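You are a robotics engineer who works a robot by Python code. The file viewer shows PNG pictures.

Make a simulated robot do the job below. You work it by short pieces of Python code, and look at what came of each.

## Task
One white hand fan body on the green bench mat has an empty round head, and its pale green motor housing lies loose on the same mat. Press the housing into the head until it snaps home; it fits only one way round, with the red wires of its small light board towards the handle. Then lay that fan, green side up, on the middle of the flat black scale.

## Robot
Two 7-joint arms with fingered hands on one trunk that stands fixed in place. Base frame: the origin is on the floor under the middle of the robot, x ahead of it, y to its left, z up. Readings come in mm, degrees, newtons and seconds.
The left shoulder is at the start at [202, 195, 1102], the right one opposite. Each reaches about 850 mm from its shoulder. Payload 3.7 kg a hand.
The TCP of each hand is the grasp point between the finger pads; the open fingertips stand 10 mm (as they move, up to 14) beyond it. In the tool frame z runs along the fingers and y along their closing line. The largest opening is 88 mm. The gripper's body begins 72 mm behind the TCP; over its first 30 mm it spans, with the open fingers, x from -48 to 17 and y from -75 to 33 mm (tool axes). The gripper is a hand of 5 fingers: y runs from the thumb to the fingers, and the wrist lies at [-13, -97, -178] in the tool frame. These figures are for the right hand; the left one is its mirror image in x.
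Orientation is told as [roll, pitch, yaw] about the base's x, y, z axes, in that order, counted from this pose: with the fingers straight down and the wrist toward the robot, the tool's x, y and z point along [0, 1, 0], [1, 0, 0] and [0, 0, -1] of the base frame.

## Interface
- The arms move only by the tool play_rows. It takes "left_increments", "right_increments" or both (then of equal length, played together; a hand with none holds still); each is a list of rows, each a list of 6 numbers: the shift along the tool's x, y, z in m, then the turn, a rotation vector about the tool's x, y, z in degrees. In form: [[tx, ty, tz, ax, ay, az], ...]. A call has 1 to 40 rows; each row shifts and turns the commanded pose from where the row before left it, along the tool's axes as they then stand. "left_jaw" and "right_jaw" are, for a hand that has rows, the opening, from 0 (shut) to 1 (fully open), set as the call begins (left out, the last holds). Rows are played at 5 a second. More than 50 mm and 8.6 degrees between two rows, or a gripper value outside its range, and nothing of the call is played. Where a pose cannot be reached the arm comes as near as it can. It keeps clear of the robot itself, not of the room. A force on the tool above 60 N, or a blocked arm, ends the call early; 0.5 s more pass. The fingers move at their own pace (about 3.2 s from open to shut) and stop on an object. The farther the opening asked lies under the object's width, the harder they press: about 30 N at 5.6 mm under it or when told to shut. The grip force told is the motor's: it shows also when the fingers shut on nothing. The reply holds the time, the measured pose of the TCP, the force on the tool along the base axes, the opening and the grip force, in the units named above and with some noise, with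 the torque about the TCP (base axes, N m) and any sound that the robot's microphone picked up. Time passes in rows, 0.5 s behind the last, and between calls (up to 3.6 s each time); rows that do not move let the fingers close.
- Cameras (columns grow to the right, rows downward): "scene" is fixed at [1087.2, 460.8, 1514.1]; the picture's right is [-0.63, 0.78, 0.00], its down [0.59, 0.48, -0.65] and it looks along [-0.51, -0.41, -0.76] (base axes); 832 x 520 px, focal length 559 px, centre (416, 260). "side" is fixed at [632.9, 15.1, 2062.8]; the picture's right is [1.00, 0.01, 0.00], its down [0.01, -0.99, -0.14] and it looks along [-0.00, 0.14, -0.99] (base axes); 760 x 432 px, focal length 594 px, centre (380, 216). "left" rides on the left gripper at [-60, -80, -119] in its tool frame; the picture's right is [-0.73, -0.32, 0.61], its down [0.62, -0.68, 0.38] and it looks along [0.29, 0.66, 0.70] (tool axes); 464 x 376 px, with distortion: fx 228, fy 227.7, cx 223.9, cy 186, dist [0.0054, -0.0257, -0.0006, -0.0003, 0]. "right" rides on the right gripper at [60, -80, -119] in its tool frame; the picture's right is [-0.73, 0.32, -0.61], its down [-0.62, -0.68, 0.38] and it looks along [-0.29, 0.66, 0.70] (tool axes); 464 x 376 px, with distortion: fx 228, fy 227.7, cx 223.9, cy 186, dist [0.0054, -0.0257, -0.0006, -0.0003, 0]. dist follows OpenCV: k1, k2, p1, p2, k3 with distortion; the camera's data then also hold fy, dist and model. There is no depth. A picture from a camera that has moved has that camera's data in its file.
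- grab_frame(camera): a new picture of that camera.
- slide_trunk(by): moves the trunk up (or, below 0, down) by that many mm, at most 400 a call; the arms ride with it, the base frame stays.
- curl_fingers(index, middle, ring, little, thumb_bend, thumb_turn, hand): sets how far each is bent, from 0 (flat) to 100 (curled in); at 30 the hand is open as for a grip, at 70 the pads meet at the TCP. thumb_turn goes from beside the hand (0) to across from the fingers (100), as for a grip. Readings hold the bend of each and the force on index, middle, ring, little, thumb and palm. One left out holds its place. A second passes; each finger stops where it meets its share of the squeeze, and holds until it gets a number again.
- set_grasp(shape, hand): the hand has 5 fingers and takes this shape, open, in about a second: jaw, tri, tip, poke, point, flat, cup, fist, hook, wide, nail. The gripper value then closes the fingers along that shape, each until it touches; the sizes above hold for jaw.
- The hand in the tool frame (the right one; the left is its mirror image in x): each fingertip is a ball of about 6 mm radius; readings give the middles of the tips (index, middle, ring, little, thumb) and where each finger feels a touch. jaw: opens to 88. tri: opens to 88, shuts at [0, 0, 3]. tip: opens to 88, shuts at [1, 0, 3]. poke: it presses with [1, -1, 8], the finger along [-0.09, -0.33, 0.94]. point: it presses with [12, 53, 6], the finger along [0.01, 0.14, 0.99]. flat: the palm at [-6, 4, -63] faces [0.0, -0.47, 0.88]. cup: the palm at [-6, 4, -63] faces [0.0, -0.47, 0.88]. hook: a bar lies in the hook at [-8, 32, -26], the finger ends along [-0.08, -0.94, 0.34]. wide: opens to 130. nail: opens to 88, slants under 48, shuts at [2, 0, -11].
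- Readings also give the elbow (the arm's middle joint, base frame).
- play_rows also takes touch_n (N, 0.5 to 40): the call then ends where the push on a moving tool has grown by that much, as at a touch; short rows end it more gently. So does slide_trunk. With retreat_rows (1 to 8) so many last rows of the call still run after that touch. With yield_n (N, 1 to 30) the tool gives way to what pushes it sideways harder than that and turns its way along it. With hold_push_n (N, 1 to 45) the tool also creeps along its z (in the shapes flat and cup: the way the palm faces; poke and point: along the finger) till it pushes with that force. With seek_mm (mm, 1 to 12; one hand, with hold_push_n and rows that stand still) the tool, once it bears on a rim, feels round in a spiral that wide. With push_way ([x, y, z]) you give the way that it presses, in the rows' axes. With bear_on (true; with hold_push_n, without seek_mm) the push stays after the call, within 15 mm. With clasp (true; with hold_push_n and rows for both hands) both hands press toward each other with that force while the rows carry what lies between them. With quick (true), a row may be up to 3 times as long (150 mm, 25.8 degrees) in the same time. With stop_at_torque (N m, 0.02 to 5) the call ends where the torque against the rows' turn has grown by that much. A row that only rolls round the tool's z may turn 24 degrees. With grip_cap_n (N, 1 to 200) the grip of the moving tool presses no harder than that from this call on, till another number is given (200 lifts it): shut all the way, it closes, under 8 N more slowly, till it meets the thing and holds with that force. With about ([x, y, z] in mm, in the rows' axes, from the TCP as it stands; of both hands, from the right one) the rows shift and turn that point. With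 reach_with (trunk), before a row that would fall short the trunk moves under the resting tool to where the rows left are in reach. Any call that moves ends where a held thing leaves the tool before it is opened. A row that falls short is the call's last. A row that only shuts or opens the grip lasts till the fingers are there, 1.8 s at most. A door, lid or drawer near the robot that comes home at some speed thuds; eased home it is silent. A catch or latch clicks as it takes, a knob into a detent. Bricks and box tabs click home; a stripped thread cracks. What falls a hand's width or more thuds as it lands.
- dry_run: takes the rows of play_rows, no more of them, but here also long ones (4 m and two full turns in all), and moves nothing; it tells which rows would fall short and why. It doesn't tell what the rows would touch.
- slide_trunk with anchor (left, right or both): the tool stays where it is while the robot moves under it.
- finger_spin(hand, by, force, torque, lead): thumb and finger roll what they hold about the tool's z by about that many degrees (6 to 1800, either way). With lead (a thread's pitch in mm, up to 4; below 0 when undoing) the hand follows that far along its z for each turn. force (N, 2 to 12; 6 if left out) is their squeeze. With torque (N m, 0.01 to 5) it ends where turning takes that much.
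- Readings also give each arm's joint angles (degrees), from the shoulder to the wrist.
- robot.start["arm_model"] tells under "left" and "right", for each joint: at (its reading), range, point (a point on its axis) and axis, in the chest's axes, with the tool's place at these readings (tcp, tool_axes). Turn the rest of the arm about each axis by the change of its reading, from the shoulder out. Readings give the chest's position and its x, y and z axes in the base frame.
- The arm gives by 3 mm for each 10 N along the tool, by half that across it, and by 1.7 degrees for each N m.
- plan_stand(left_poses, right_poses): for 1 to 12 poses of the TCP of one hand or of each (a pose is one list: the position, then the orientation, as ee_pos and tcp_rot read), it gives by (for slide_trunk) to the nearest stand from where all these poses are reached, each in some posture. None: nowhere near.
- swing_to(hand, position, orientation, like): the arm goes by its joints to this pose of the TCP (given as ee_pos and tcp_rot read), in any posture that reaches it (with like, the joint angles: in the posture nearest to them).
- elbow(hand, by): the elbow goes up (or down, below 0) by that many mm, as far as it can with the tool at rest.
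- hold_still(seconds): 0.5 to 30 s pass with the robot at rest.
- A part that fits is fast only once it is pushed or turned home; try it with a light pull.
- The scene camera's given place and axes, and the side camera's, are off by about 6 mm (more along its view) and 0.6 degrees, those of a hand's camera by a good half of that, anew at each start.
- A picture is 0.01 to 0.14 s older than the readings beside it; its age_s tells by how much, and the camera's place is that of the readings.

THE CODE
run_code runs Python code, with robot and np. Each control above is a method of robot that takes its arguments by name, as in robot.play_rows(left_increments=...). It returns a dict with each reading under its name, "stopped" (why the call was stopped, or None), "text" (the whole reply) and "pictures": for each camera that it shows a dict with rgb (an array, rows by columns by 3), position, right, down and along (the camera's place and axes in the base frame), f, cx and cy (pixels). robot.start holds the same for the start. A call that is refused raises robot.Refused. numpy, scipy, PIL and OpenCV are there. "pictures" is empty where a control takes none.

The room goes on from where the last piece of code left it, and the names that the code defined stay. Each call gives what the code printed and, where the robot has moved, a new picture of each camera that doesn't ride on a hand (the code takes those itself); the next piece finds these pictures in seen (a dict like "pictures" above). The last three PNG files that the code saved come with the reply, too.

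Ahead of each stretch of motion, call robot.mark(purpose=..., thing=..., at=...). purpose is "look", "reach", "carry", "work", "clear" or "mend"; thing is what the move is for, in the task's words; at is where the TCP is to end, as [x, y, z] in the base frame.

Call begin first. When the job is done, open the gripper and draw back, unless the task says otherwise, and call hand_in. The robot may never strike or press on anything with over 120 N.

Request:
begin()

```text
The code runs in /workdir/runs/start0.
time: 0.0
left_ee_pos: [484.5, 350.4, 1023.2]
left_tcp_rot: [-0.1, 0.0, 0.0]
left_contact_force: [-0.6, 0.1, -0.2]
left_moment: [0.03, 0.03, 0.01]
left_opening: 87.6
left_grip_force: 0.0
left_shape: jaw
left_bend: [30.0, 30.0, 30.0, 30.0, 30.0, 97.0]
left_finger forces: [0.1, 0.1, 0.1, 0.1, 0.0, 0.1]
left_fingertips: [[-4.9, 48.5, 1.4], [8.7, 50.2, 3.2], [22.9, 50.0, 0.3], [35.7, 48.0, -15.8], [0.2, -49.5, 0.3]]
left_joint angles: [42.2, 58.7, 34.8, 141.5, 75.4, -114.5, 32.1]
left_elbow: [257.0, 488.9, 952.5]
right_ee_pos: [519.7, -73.7, 1002.1]
right_tcp_rot: [0.0, 0.0, -0.1]
right_contact_force: [-0.4, -0.2, 0.3]
right_moment: [0.01, 0.0, 0.02]
right_opening: 87.7
right_grip_force: 0.1
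right_shape: jaw
right_bend: [30.0, 30.0, 30.0, 30.0, 30.0, 97.0]
right_finger forces: [0.0, 0.0, 0.0, 0.1, 0.0, 0.0]
right_fingertips: [[4.6, 49.3, 2.1], [-8.8, 49.5, 3.7], [-23.6, 49.6, 0.8], [-36.0, 48.3, -16.5], [0.7, -49.7, 0.6]]
right_joint angles: [113.9, 36.4, -63.7, 143.8, -114.3, 114.9, -86.3]
right_elbow: [483.4, -371.9, 1077.1]
trunk travel left (down, up): [-127.0, 288.0]
chest position: [185.2, -0.6, 1111.6]
chest axes: [[0.8561, -0.0002, -0.5168], [0.0002, 1.0, 0.0], [0.5168, -0.0001, 0.8561]]
at 0 s; pictures: scene, side
```

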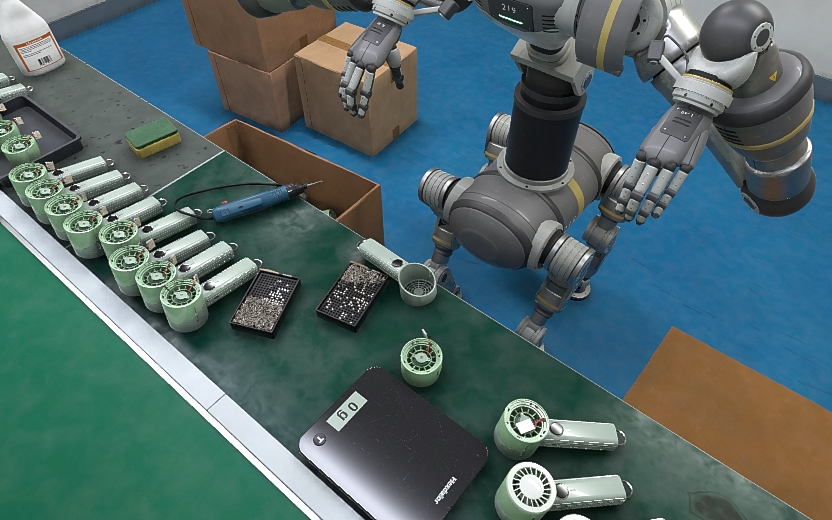

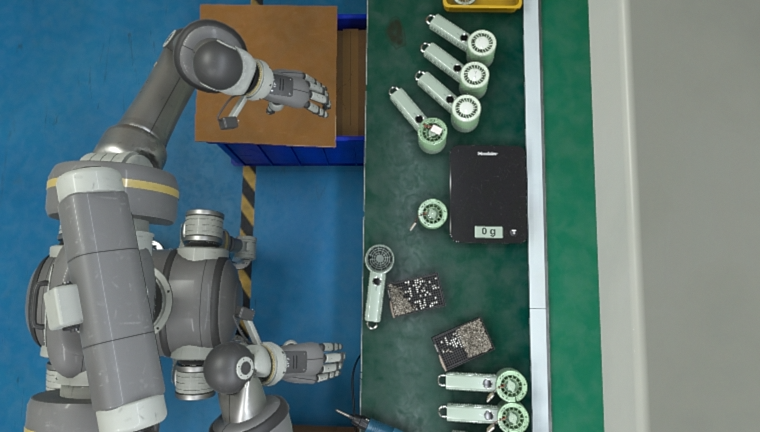

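```python
from PIL import Image
import cv2, json
S=robot.start
print(S.keys())
P=S['pictures']
for k,v in P.items():
    print(k,{a:(b if a!='rgb' else b.shape) for a,b in v.items()})
def crop(pic,box,s,name):
    im=Image.fromarray(pic['rgb'] if isinstance(pic,dict) else pic).crop(box)
    im=im.resize((int(im.width*s),int(im.height*s)),Image.BICUBIC); im.save(name)
crop(P['scene'],(340,220,480,400),6,'a.png')
crop(P['side'],(350,180,470,340),7,'b.png')
print(json.dumps(S['arm_model'],default=str))
```

```text
dict_keys(['stopped', 'text', 'time', 'left_ee_pos', 'left_tcp_rot', 'left_contact_force', 'left_moment', 'left_opening', 'left_grip_force', 'left_shape', 'left_bend', 'left_finger forces', 'left_fingertips', 'left_joint angles', 'left_elbow', 'right_ee_pos', 'right_tcp_rot', 'right_contact_force', 'right_moment', 'right_opening', 'right_grip_force', 'right_shape', 'right_bend', 'right_finger forces', 'right_fingertips', 'right_joint angles', 'right_elbow', 'trunk travel left (down, up)', 'chest position', 'chest axes', 'pictures', 'arm_model'])
scene {'position': array([1087.2,  460.8, 1514.1]), 'right': array([-0.6265,  0.7794,  0.    ]), 'down': array([ 0.5913,  0.4753, -0.6515]), 'along': array([-0.5078, -0.4082, -0.7587]), 'f': 558.9, 'cx': 416.0, 'cy': 260.0, 'age_s': 0.045, 'rgb': (520, 832, 3)}
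right {'position': array([ 437.6,  -12.6, 1120.8]), 'right': array([ 0.3235, -0.7262,  0.6066]), 'down': array([-0.6814, -0.6236, -0.3831]), 'along': array([ 0.6565, -0.2893, -0.6966]), 'f': 228.0, 'cx': 223.9, 'cy': 186.0, 'fy': 227.7, 'dist': array([ 0.0054, -0.0257, -0.0006, -0.0003,  0.    ]), 'model': 'radial', 'age_s': 0.036, 'rgb': (376, 464, 3)}
left {'position': array([ 406.1,  290.2, 1142.4]), 'right': array([-0.3222, -0.7263, -0.6072]), 'down': array([-0.6811,  0.6233, -0.3841]), 'along': array([ 0.6575,  0.2899, -0.6955]), 'f': 228.0, 'cx': 223.9, 'cy': 186.0, 'fy': 227.7, 'dist': array([ 0.0054, -0.0257, -0.0006, -0.0003,  0.    ]), 'model': 'radial', 'age_s': 0.023, 'rgb': (376, 464, 3)}
side {'position': array([ 632.9,   15.1, 2062.8]), 'right': array([0.9999, 0.0149, 0.    ]), 'down': array([ 0.0148, -0.9905, -0.1365]), 'along': array([-0.002 ,  0.1365, -0.9906]), 'f': 593.5, 'cx': 380.0, 'cy': 216.0, 'age_s': 0.056, 'rgb': (432, 760, 3)}
{"left": {"at": [42.21, 58.66, 34.78, 141.5, 75.42, -114.55, 32.12], "range": [[-66.0, 170.0], [-23.0, 147.0], [-147.0, 147.0], [2.0, 144.0], [-164.0, 164.0], [-115.0, 115.0], [-172.0, 172.0]], "point": [[20.0, 125.0, 0.0], [20.0, 195.0, 0.0], [54.9, 280.3, -38.5], [144.7, 488.1, -100.8], [148.2, 463.5, -1.1], [127.6, 362.5, 180.6], [178.7, 362.4, 160.1]], "axis": [[0.0, -1.0, 0.0], [0.7407, 0.0, 0.6718], [-0.3494, -0.8541, 0.3852], [0.8938, -0.4272, -0.1365], [0.0984, 0.4838, -0.8697], [-0.1985, -0.8468, -0.4935], [-0.9279, 0.0002, 0.3728]], "slides": [false, false, false, false, false, false, false], "tcp": [302.4, 349.8, 78.4], "tool_axes": [[0.0003, 1.0, 0.0001], [0.8562, -0.0003, 0.5167], [0.5167, 0.0, -0.8562]]}, "right": {"at": [113.92, 36.43, -63.67, 143.81, -114.34, 114.93, -86.34], "range": [[-66.0, 170.0], [-23.0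, 147.0], [-147.0, 147.0], [2.0, 144.0], [-164.0, 164.0], [-115.0, 115.0], [-172.0, 172.0]], "point": [[20.0, -125.0, 0.0], [20.0, -195.0, 0.0], [93.4, -254.3, 32.6], [274.0, -371.0, 127.2], [253.9, -275.1, 158.2], [167.7, -86.0, 179.8], [218.8, -86.0, 159.3]], "axis": [[0.0, -1.0, 0.0], [0.4054, 0.0, -0.9141], [0.7355, -0.5939, 0.3261], [-0.6041, -0.3568, 0.7126], [-0.4124, 0.9051, 0.1035], [-0.3723, -0.0637, -0.9259], [0.9278, -0.0002, -0.373]], "slides": [false, false, false, false, false, false, false], "tcp": [342.5, -73.5, 77.6], "tool_axes": [[0.0002, 1.0, 0.0001], [0.8563, -0.0002, 0.5165], [0.5165, 0.0, -0.8563]]}}
at 0 s; pictures: a.png, b.png
```

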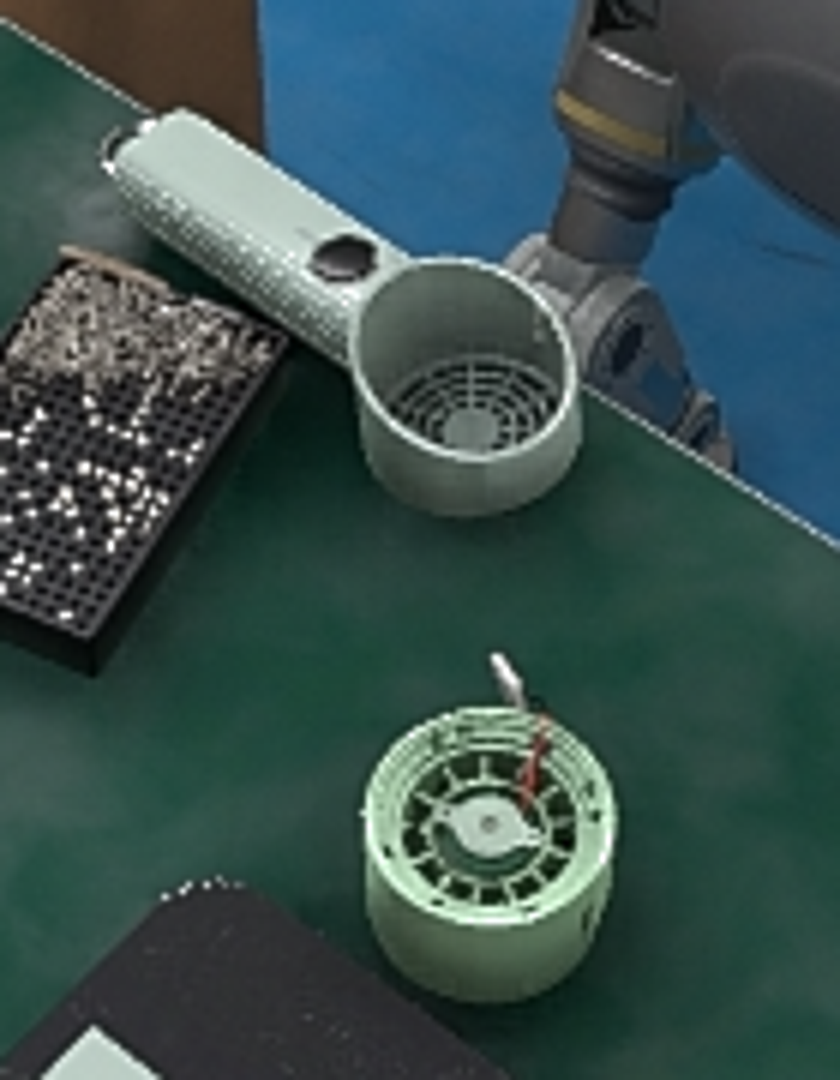

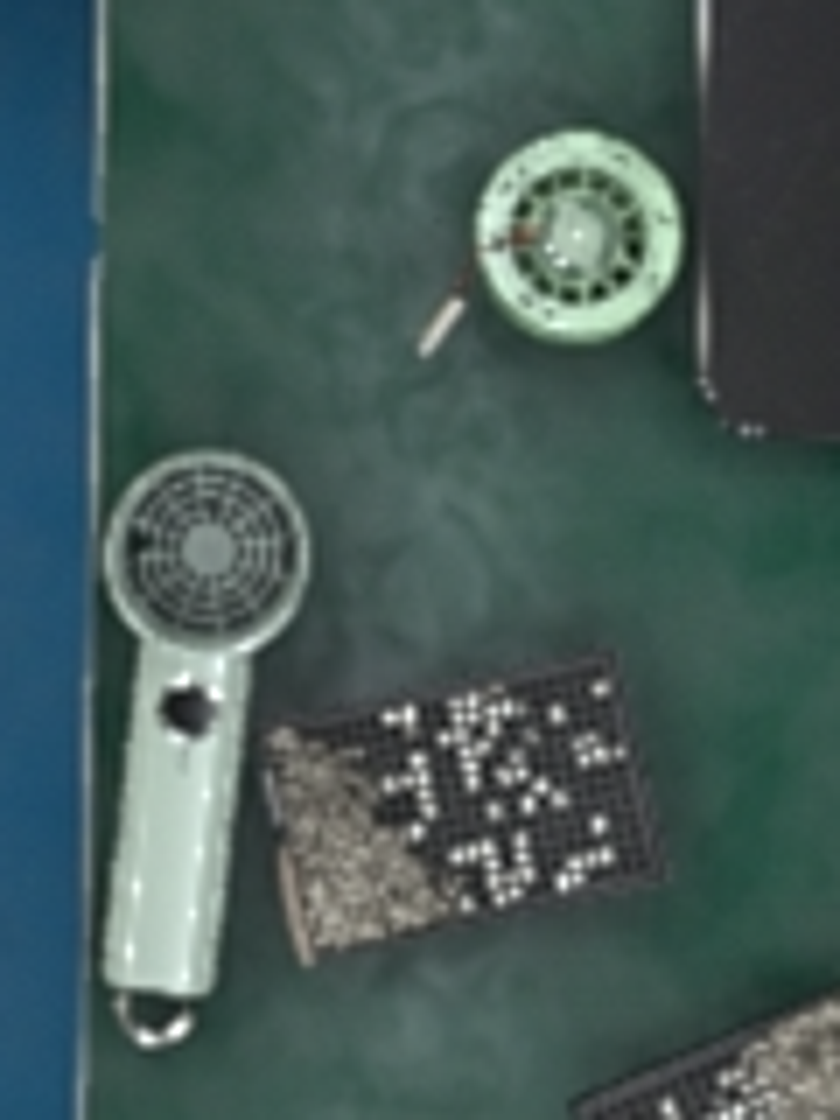

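```python
crop(P['scene'],(90,190,280,350),6,'a.png')
im=np.hstack([P['left']['rgb'],P['right']['rgb']])
crop(im,(0,0,928,376),2,'b.png')
crop(P['scene'],(480,380,640,520),6,'c.png')
```

```text
at 0 s; pictures: a.png, b.png, c.png
```

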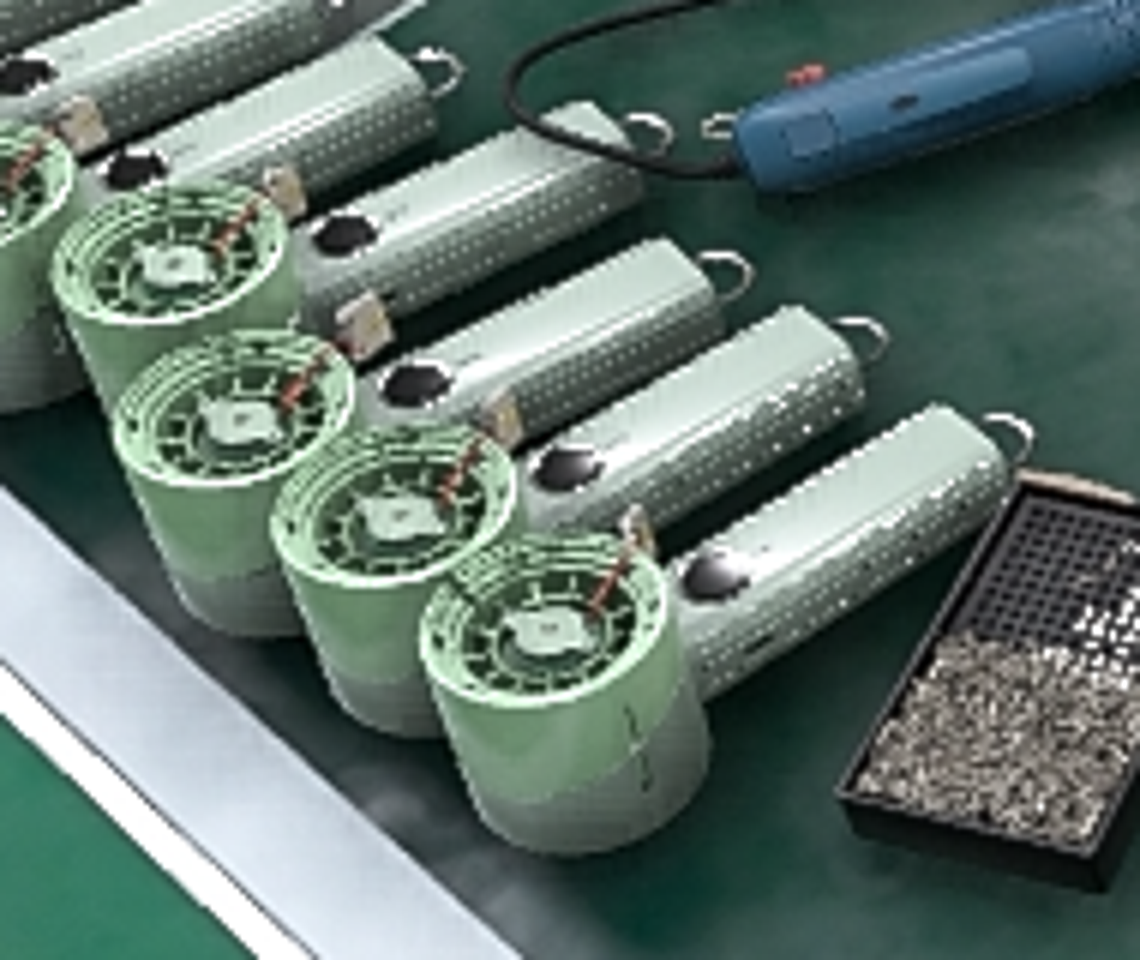

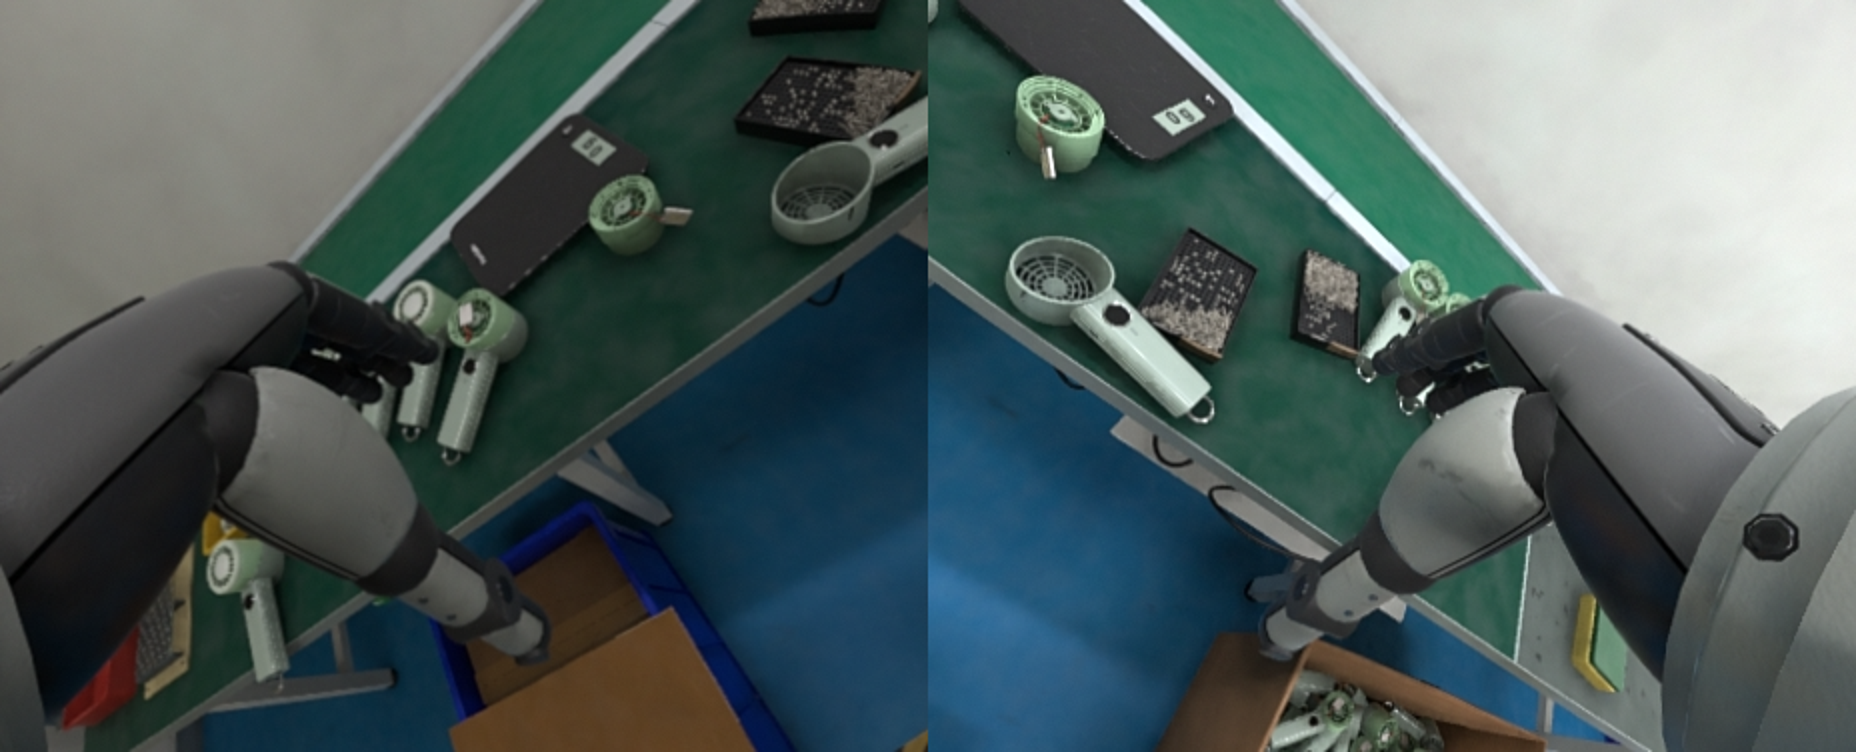

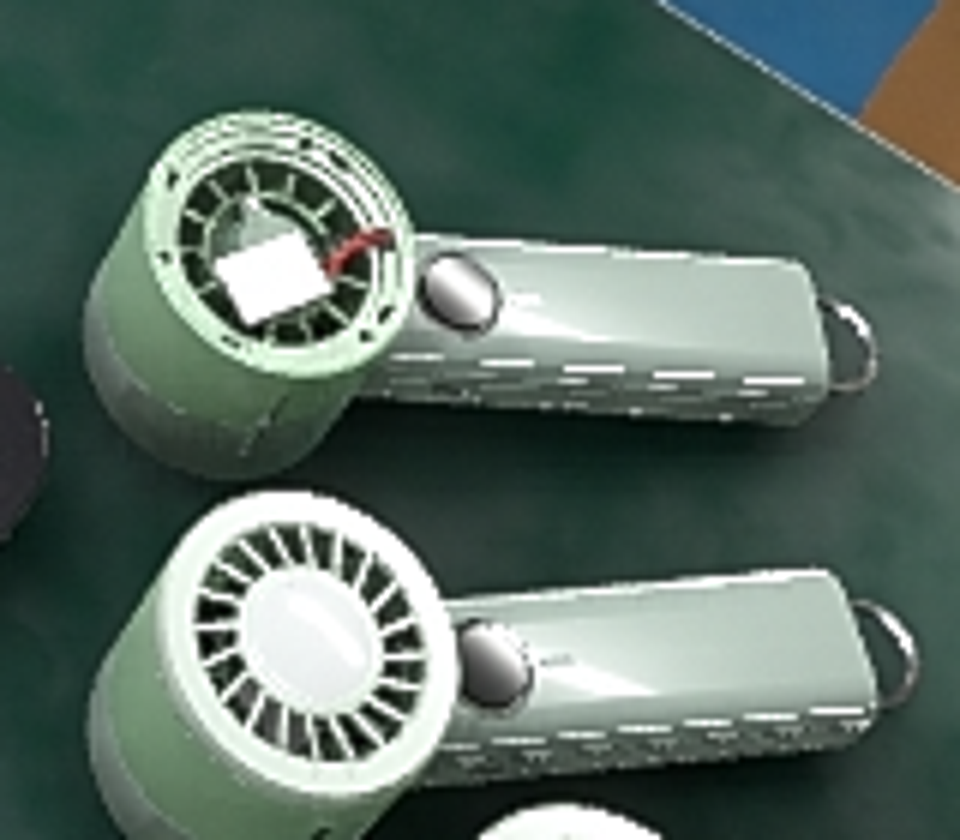

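```python
def avgframe(cam,n=8):
    fs=[]
    for i in range(n):
        r=robot.grab_frame(camera=cam)
        p=r['pictures'][cam]; fs.append(p['rgb'].astype(float))
    p=dict(p); p['rgb']=np.clip(np.mean(fs,0)+.5,0,255).astype(np.uint8)
    return p,r
P0={}
for c in ['scene','side','left','right']:
    P0[c],r=avgframe(c,4)
print(r['text'])
crop(P0['right'],(20,20,160,220),7,'a.png')
crop(P0['left'],(280,40,464,140),8,'b.png')
```

```text
taken
at 0 s; pictures: a.png, b.png
```

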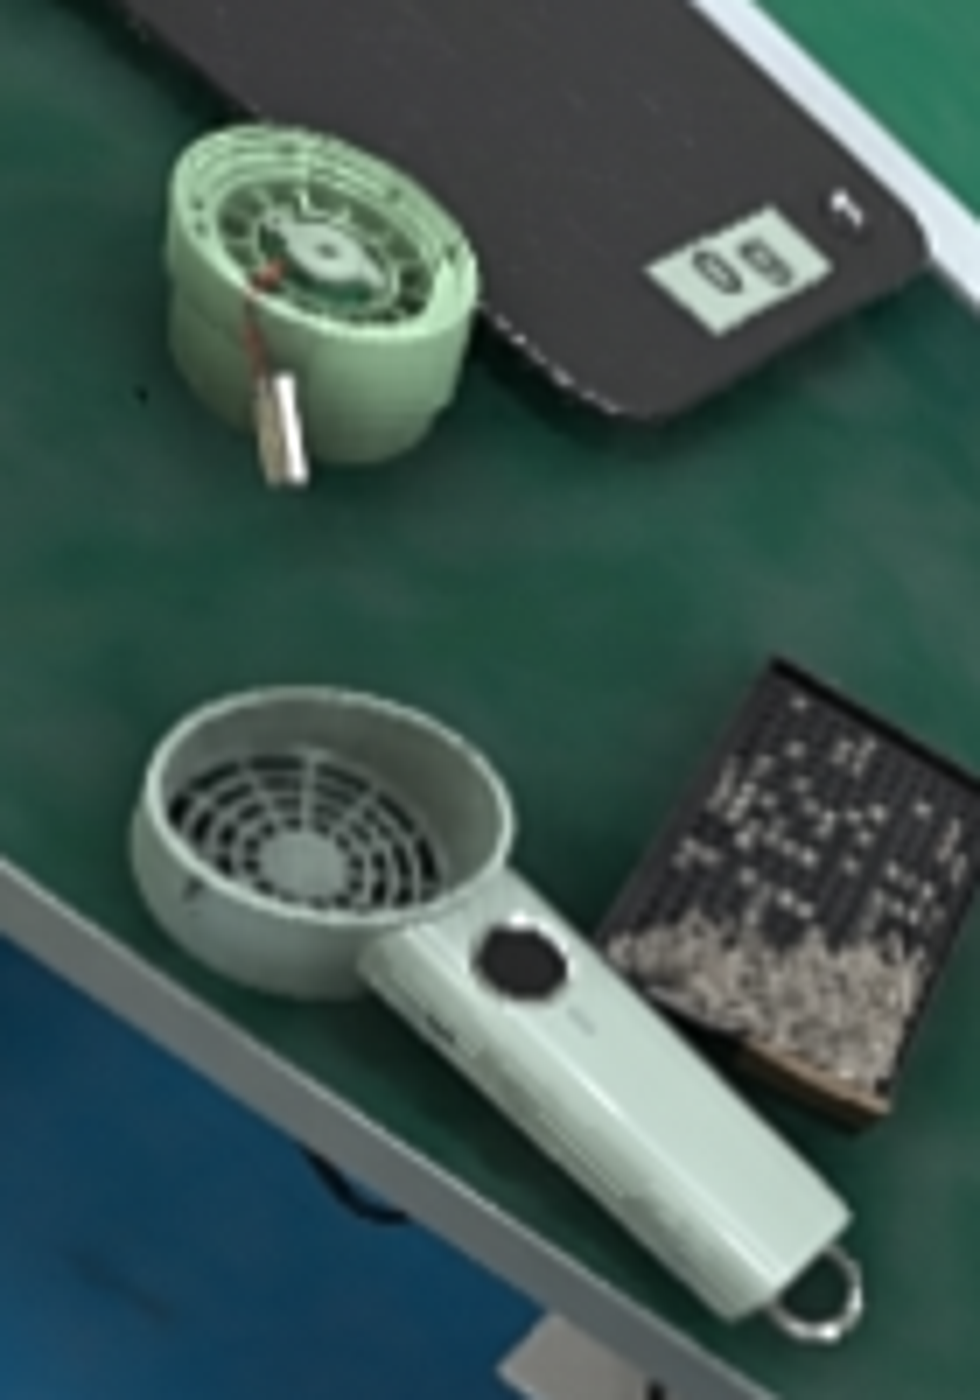

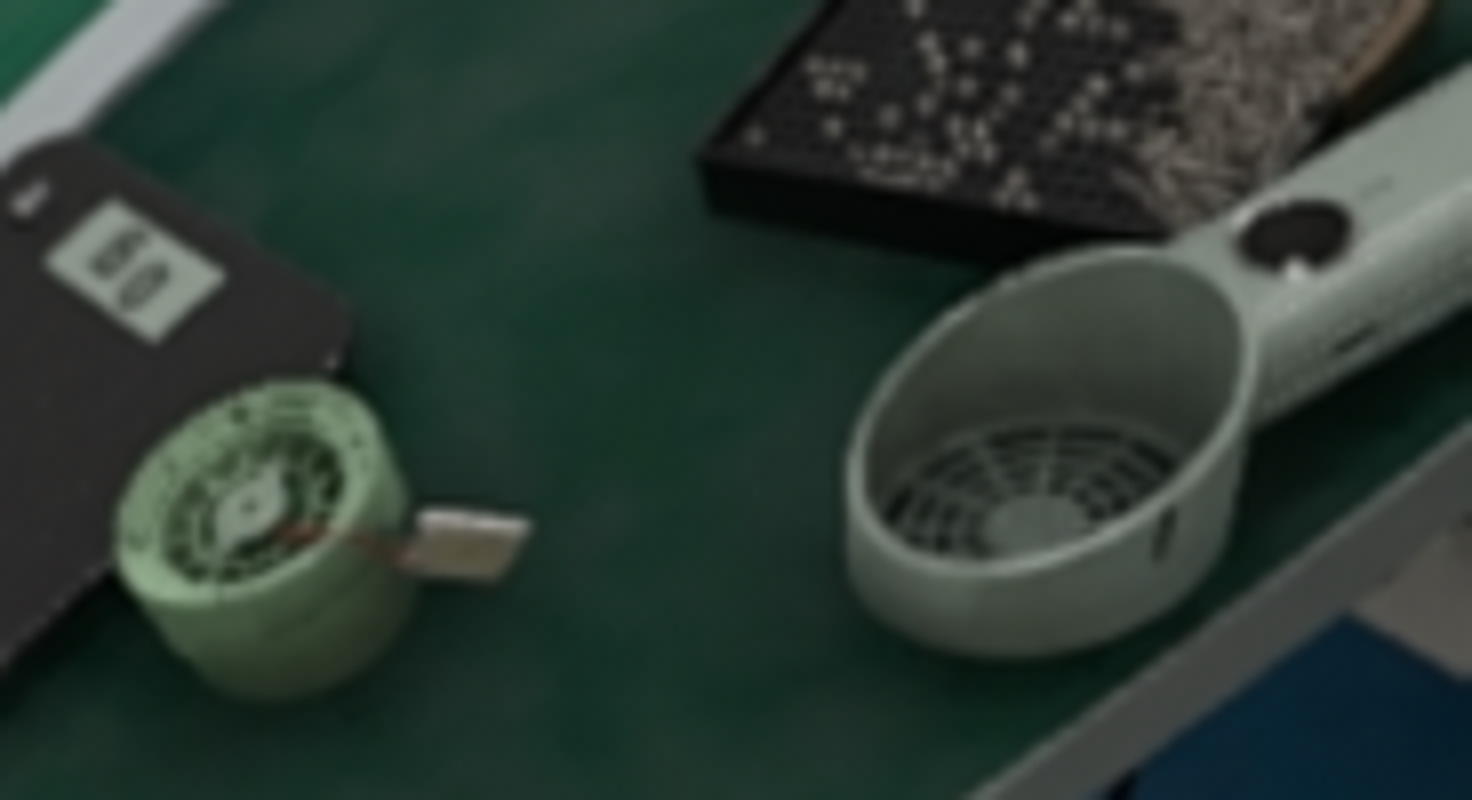

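```python
from PIL import ImageDraw
from scipy.spatial.transform import Rotation as Rot
from scipy.optimize import least_squares
def gcrop(pic,box,s,name,step=10,pts=None,lines=None,gain=1.0,grid=True):
    a=pic['rgb'] if isinstance(pic,dict) else pic
    a=np.clip(a.astype(float)*gain,0,255).astype(np.uint8)
    im=Image.fromarray(a).crop(box)
    im=im.resize((int(im.width*s),int(im.height*s)),Image.BICUBIC)
    d=ImageDraw.Draw(im)
    if grid:
      for x in range((box[0]//step+1)*step,box[2],step):
        d.line([((x-box[0])*s,0),((x-box[0])*s,8)],fill='yellow'); d.text(((x-box[0])*s+2,8),str(x),fill='yellow')
      for y in range((box[1]//step+1)*step,box[3],step):
        d.line([(0,(y-box[1])*s),(8,(y-box[1])*s)],fill='yellow'); d.text((10,(y-box[1])*s-5),str(y),fill='yellow')
    if pts is not None:
        for p in pts:
            u,v=(p[0]-box[0])*s,(p[1]-box[1])*s
            d.ellipse([u-1.5,v-1.5,u+1.5,v+1.5],fill='red')
    if lines is not None:
        for L in lines:
            d.line([((p[0]-box[0])*s,(p[1]-box[1])*s) for p in L],fill='magenta')
    if name: im.save(name)
    return im
gcrop(P0['scene'],(290,230,500,520),5,'a.png')
gcrop(P0['side'],(355,135,545,340),6,'b.png')
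```

```text
at 0 s; pictures: a.png, b.png
```

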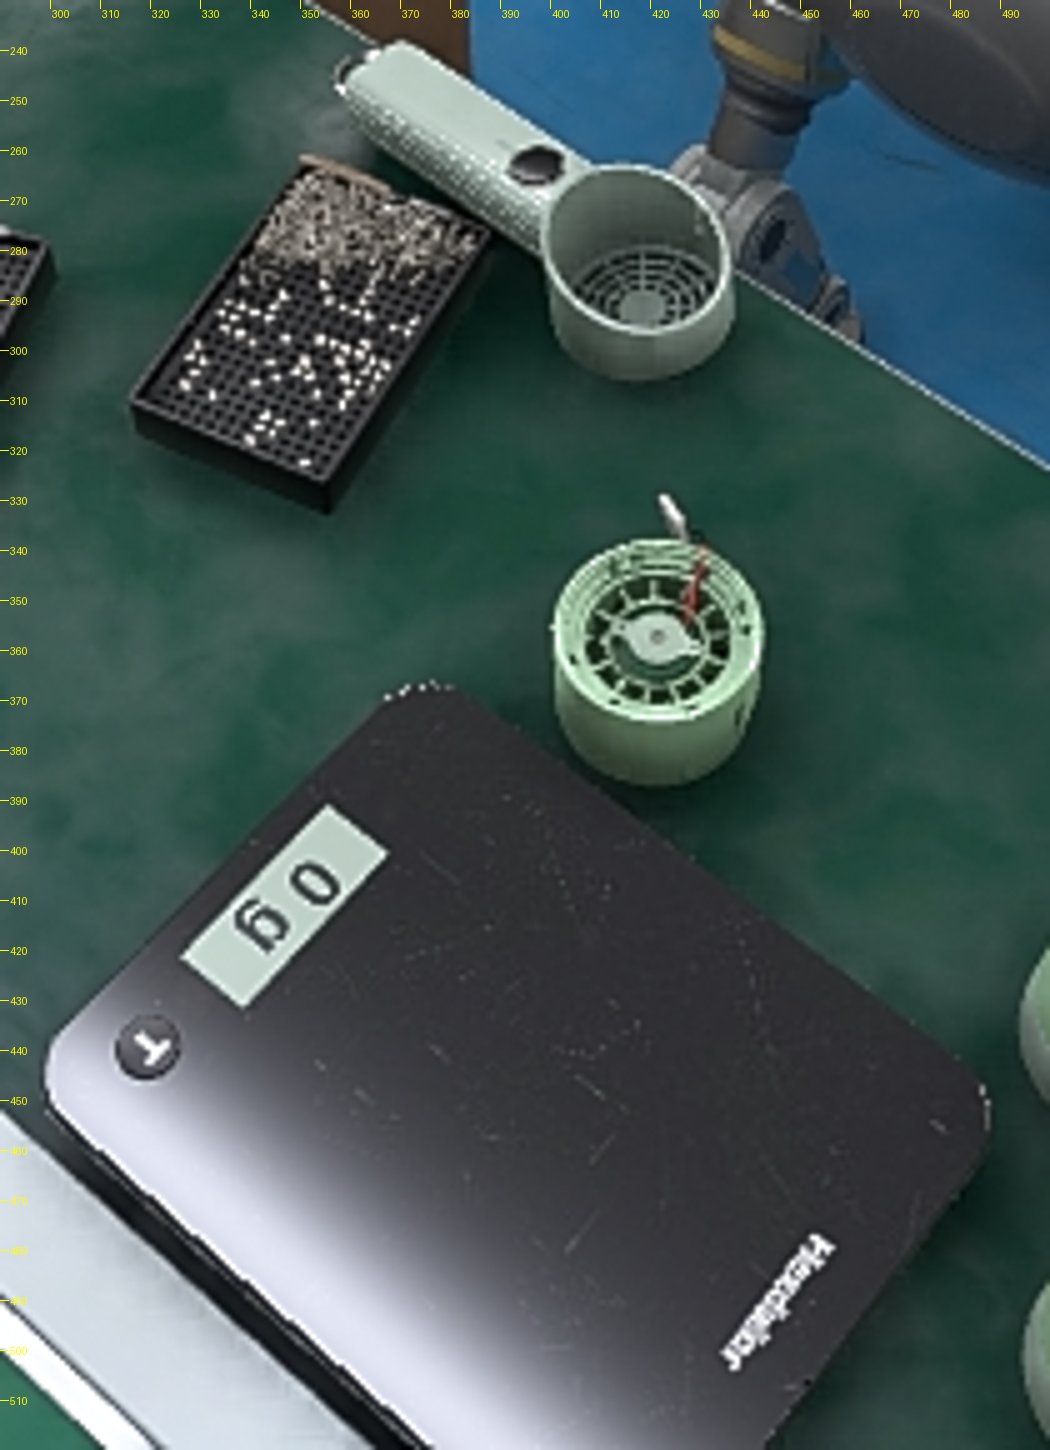

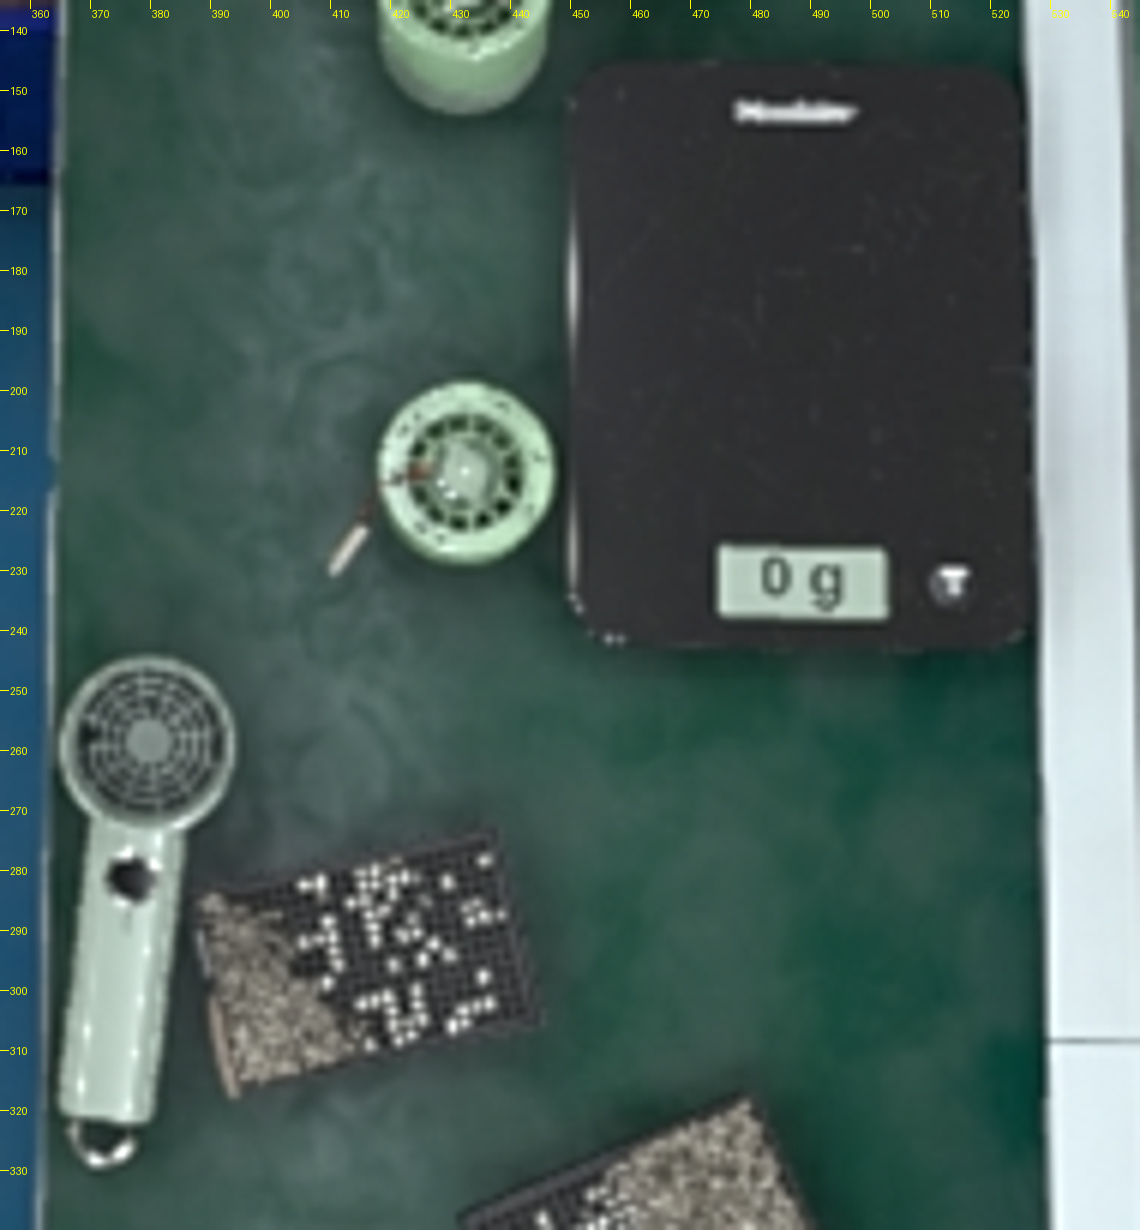

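```python
def camR(p): 
    M=np.array([p['right'],p['down'],p['along']]).T
    U,_,Vt=np.linalg.svd(M); return U@Vt
def adj(p,d):
    q=dict(p); R=camR(p); q['position']=np.array(p['position'])+R@d[:3]
    R2=R@Rot.from_rotvec(np.radians(d[3:])).as_matrix()
    q['right'],q['down'],q['along']=R2.T; return q
def proj(p,X):
    X=np.atleast_2d(X); c=(X-p['position'])@camR(p)
    x=c[:,0]/c[:,2]; y=c[:,1]/c[:,2]
    if 'dist' in p:
        k1,k2,p1,p2,k3=p['dist']; r2=x*x+y*y; g=1+k1*r2+k2*r2**2+k3*r2**3
        x,y=x*g+2*p1*x*y+p2*(r2+2*x*x), y*g+p1*(r2+2*y*y)+2*p2*x*y
    return np.stack([p['f']*x+p['cx'],p.get('fy',p['f'])*y+p['cy']],1)
def ray(p,uv):
    x=(uv[0]-p['cx'])/p['f']; y=(uv[1]-p['cy'])/p.get('fy',p['f'])
    if 'dist' in p:
        k1,k2,p1,p2,k3=p['dist']; x0,y0=x,y
        for i in range(20):
            r2=x*x+y*y; g=1+k1*r2+k2*r2**2+k3*r2**3
            x,y=(x0-2*p1*x*y-p2*(r2+2*x*x))/g,(y0-p1*(r2+2*y*y)-2*p2*x*y)/g
    d=camR(p)@np.array([x,y,1]); return d/np.linalg.norm(d)
def onz(p,uv,z):
    d=ray(p,uv); return p['position']+d*(z-p['position'][2])/d[2]
def tri(L):
    A=np.zeros((3,3)); b=np.zeros(3)
    for p,uv in L:
        d=ray(p,uv); M=np.eye(3)-np.outer(d,d); A+=M; b+=M@p['position']
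    return np.linalg.solve(A,b)
R0=np.array([[0,1,0],[1,0,0],[0,0,-1.]]).T
def toolR(rpy): return Rot.from_euler('xyz',rpy,degrees=True).as_matrix()@R0
def rpyof(R): return Rot.from_matrix(R@R0.T).as_euler('xyz',degrees=True)
B={'scene':(290,230,5),'side':(355,135,6),'right':(20,20,7),'left':(280,40,8)}
raw={'D1':dict(side=(718,617),scene=(328,804),right=(718,336),left=(227,274)),
'D2':dict(side=(718,545),scene=(389,853),right=(643,269),left=(157,345)),
'D3':dict(side=(887,548),scene=(242,1009),right=(775,206),left=(44,262)),
'D4':dict(side=(888,620),scene=(179,958),right=(833,267),left=(114,198)),
'hub':dict(scene=(658,636),side=(465,471),right=(328,250),left=(251,506)),
'btn':dict(scene=(538,164),side=(131,877),right=(521,962),left=(1295,235)),
'gr':dict(scene=(641,307),side=(149,741),right=(302,864),left=(1038,528)),
'scr':dict(scene=(305,462),side=(485,860),right=(800,703),left=(756,136))}
obs={k:{c:(B[c][0]+u/B[c][2],B[c][1]+v/B[c][2]) for c,(u,v) in o.items()} for k,o in raw.items()}
np.set_printoptions(precision=2,suppress=True,linewidth=150)
for k,o in obs.items():
    X=tri([(P0[c],uv) for c,uv in o.items()])
    print(k,X,{c:(proj(P0[c],X)[0]-uv).round(1) for c,uv in o.items()})
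tips=[]
for h in ['left','right']:
    tips+=list(np.array(S[h+'_ee_pos'])+np.array(S[h+'_fingertips'])@toolR(S[h+'_tcp_rot']).T)
tips=np.array(tips)
ims=[gcrop(P0['scene'],(330,50,420,130),8,None,pts=proj(P0['scene'],tips)),gcrop(P0['scene'],(590,160,680,240),8,None,pts=proj(P0['scene'],tips)),
gcrop(P0['side'],(265,320,355,400),8,None,pts=proj(P0['side'],tips)),gcrop(P0['side'],(255,55,345,135),8,None,pts=proj(P0['side'],tips))]
Image.fromarray(np.vstack([np.hstack(ims[:2]),np.hstack(ims[2:])])).save('a.png')
ims=[gcrop(P0['left'],(140,120,300,350),5,None,pts=proj(P0['left'],tips[:5]),gain=1.6),gcrop(P0['right'],(150,120,310,350),5,None,pts=proj(P0['right'],tips[5:]),gain=1.4)]
Image.fromarray(np.hstack(ims)).save('b.png')
```

```text
D1 [839.11 149.17 771.72] {'side': array([ 0.6, -0.6]), 'scene': array([ 0.5, -1.5]), 'right': array([ 2.7, -1. ]), 'left': array([0.9, 2.7])}
D2 [839.06 174.3  771.25] {'side': array([0.5, 0.1]), 'scene': array([ 1.2, -1.3]), 'right': array([ 2.8, -0.8]), 'left': array([0.4, 2.4])}
D3 [900.43 174.05 772.69] {'side': array([0.4, 0. ]), 'scene': array([ 0.8, -1.3]), 'right': array([ 2.2, -1. ]), 'left': array([0.5, 2.4])}
D4 [900.17 149.21 771.77] {'side': array([ 0.2, -0.7]), 'scene': array([ 0.8, -1.5]), 'right': array([ 3.1, -0.6]), 'left': array([0.4, 2.8])}
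hub [744.85 197.62 793.43] {'scene': array([ 0.7, -1.4]), 'side': array([ 0.6, -0.2]), 'right': array([ 3.1, -1. ]), 'left': array([0.9, 2.6])}
btn [626.07  51.24 792.69] {'scene': array([ 0.5, -1.2]), 'side': array([ 0.2, -0.6]), 'right': array([ 3.6, -0.5]), 'left': array([-0.1,  2.8])}
gr [631.75 101.46 759.63] {'scene': array([ 0.9, -1.2]), 'side': array([ 0.2, -0.4]), 'right': array([ 3.7, -0.2]), 'left': array([-0.1,  2.2])}
scr [753.96  59.94 767.88] {'scene': array([ 0.6, -1.1]), 'side': array([ 0.2, -0.6]), 'right': array([ 2.9, -0.6]), 'left': array([0.3, 2.7])}
at 0 s; pictures: a.png, b.png
```

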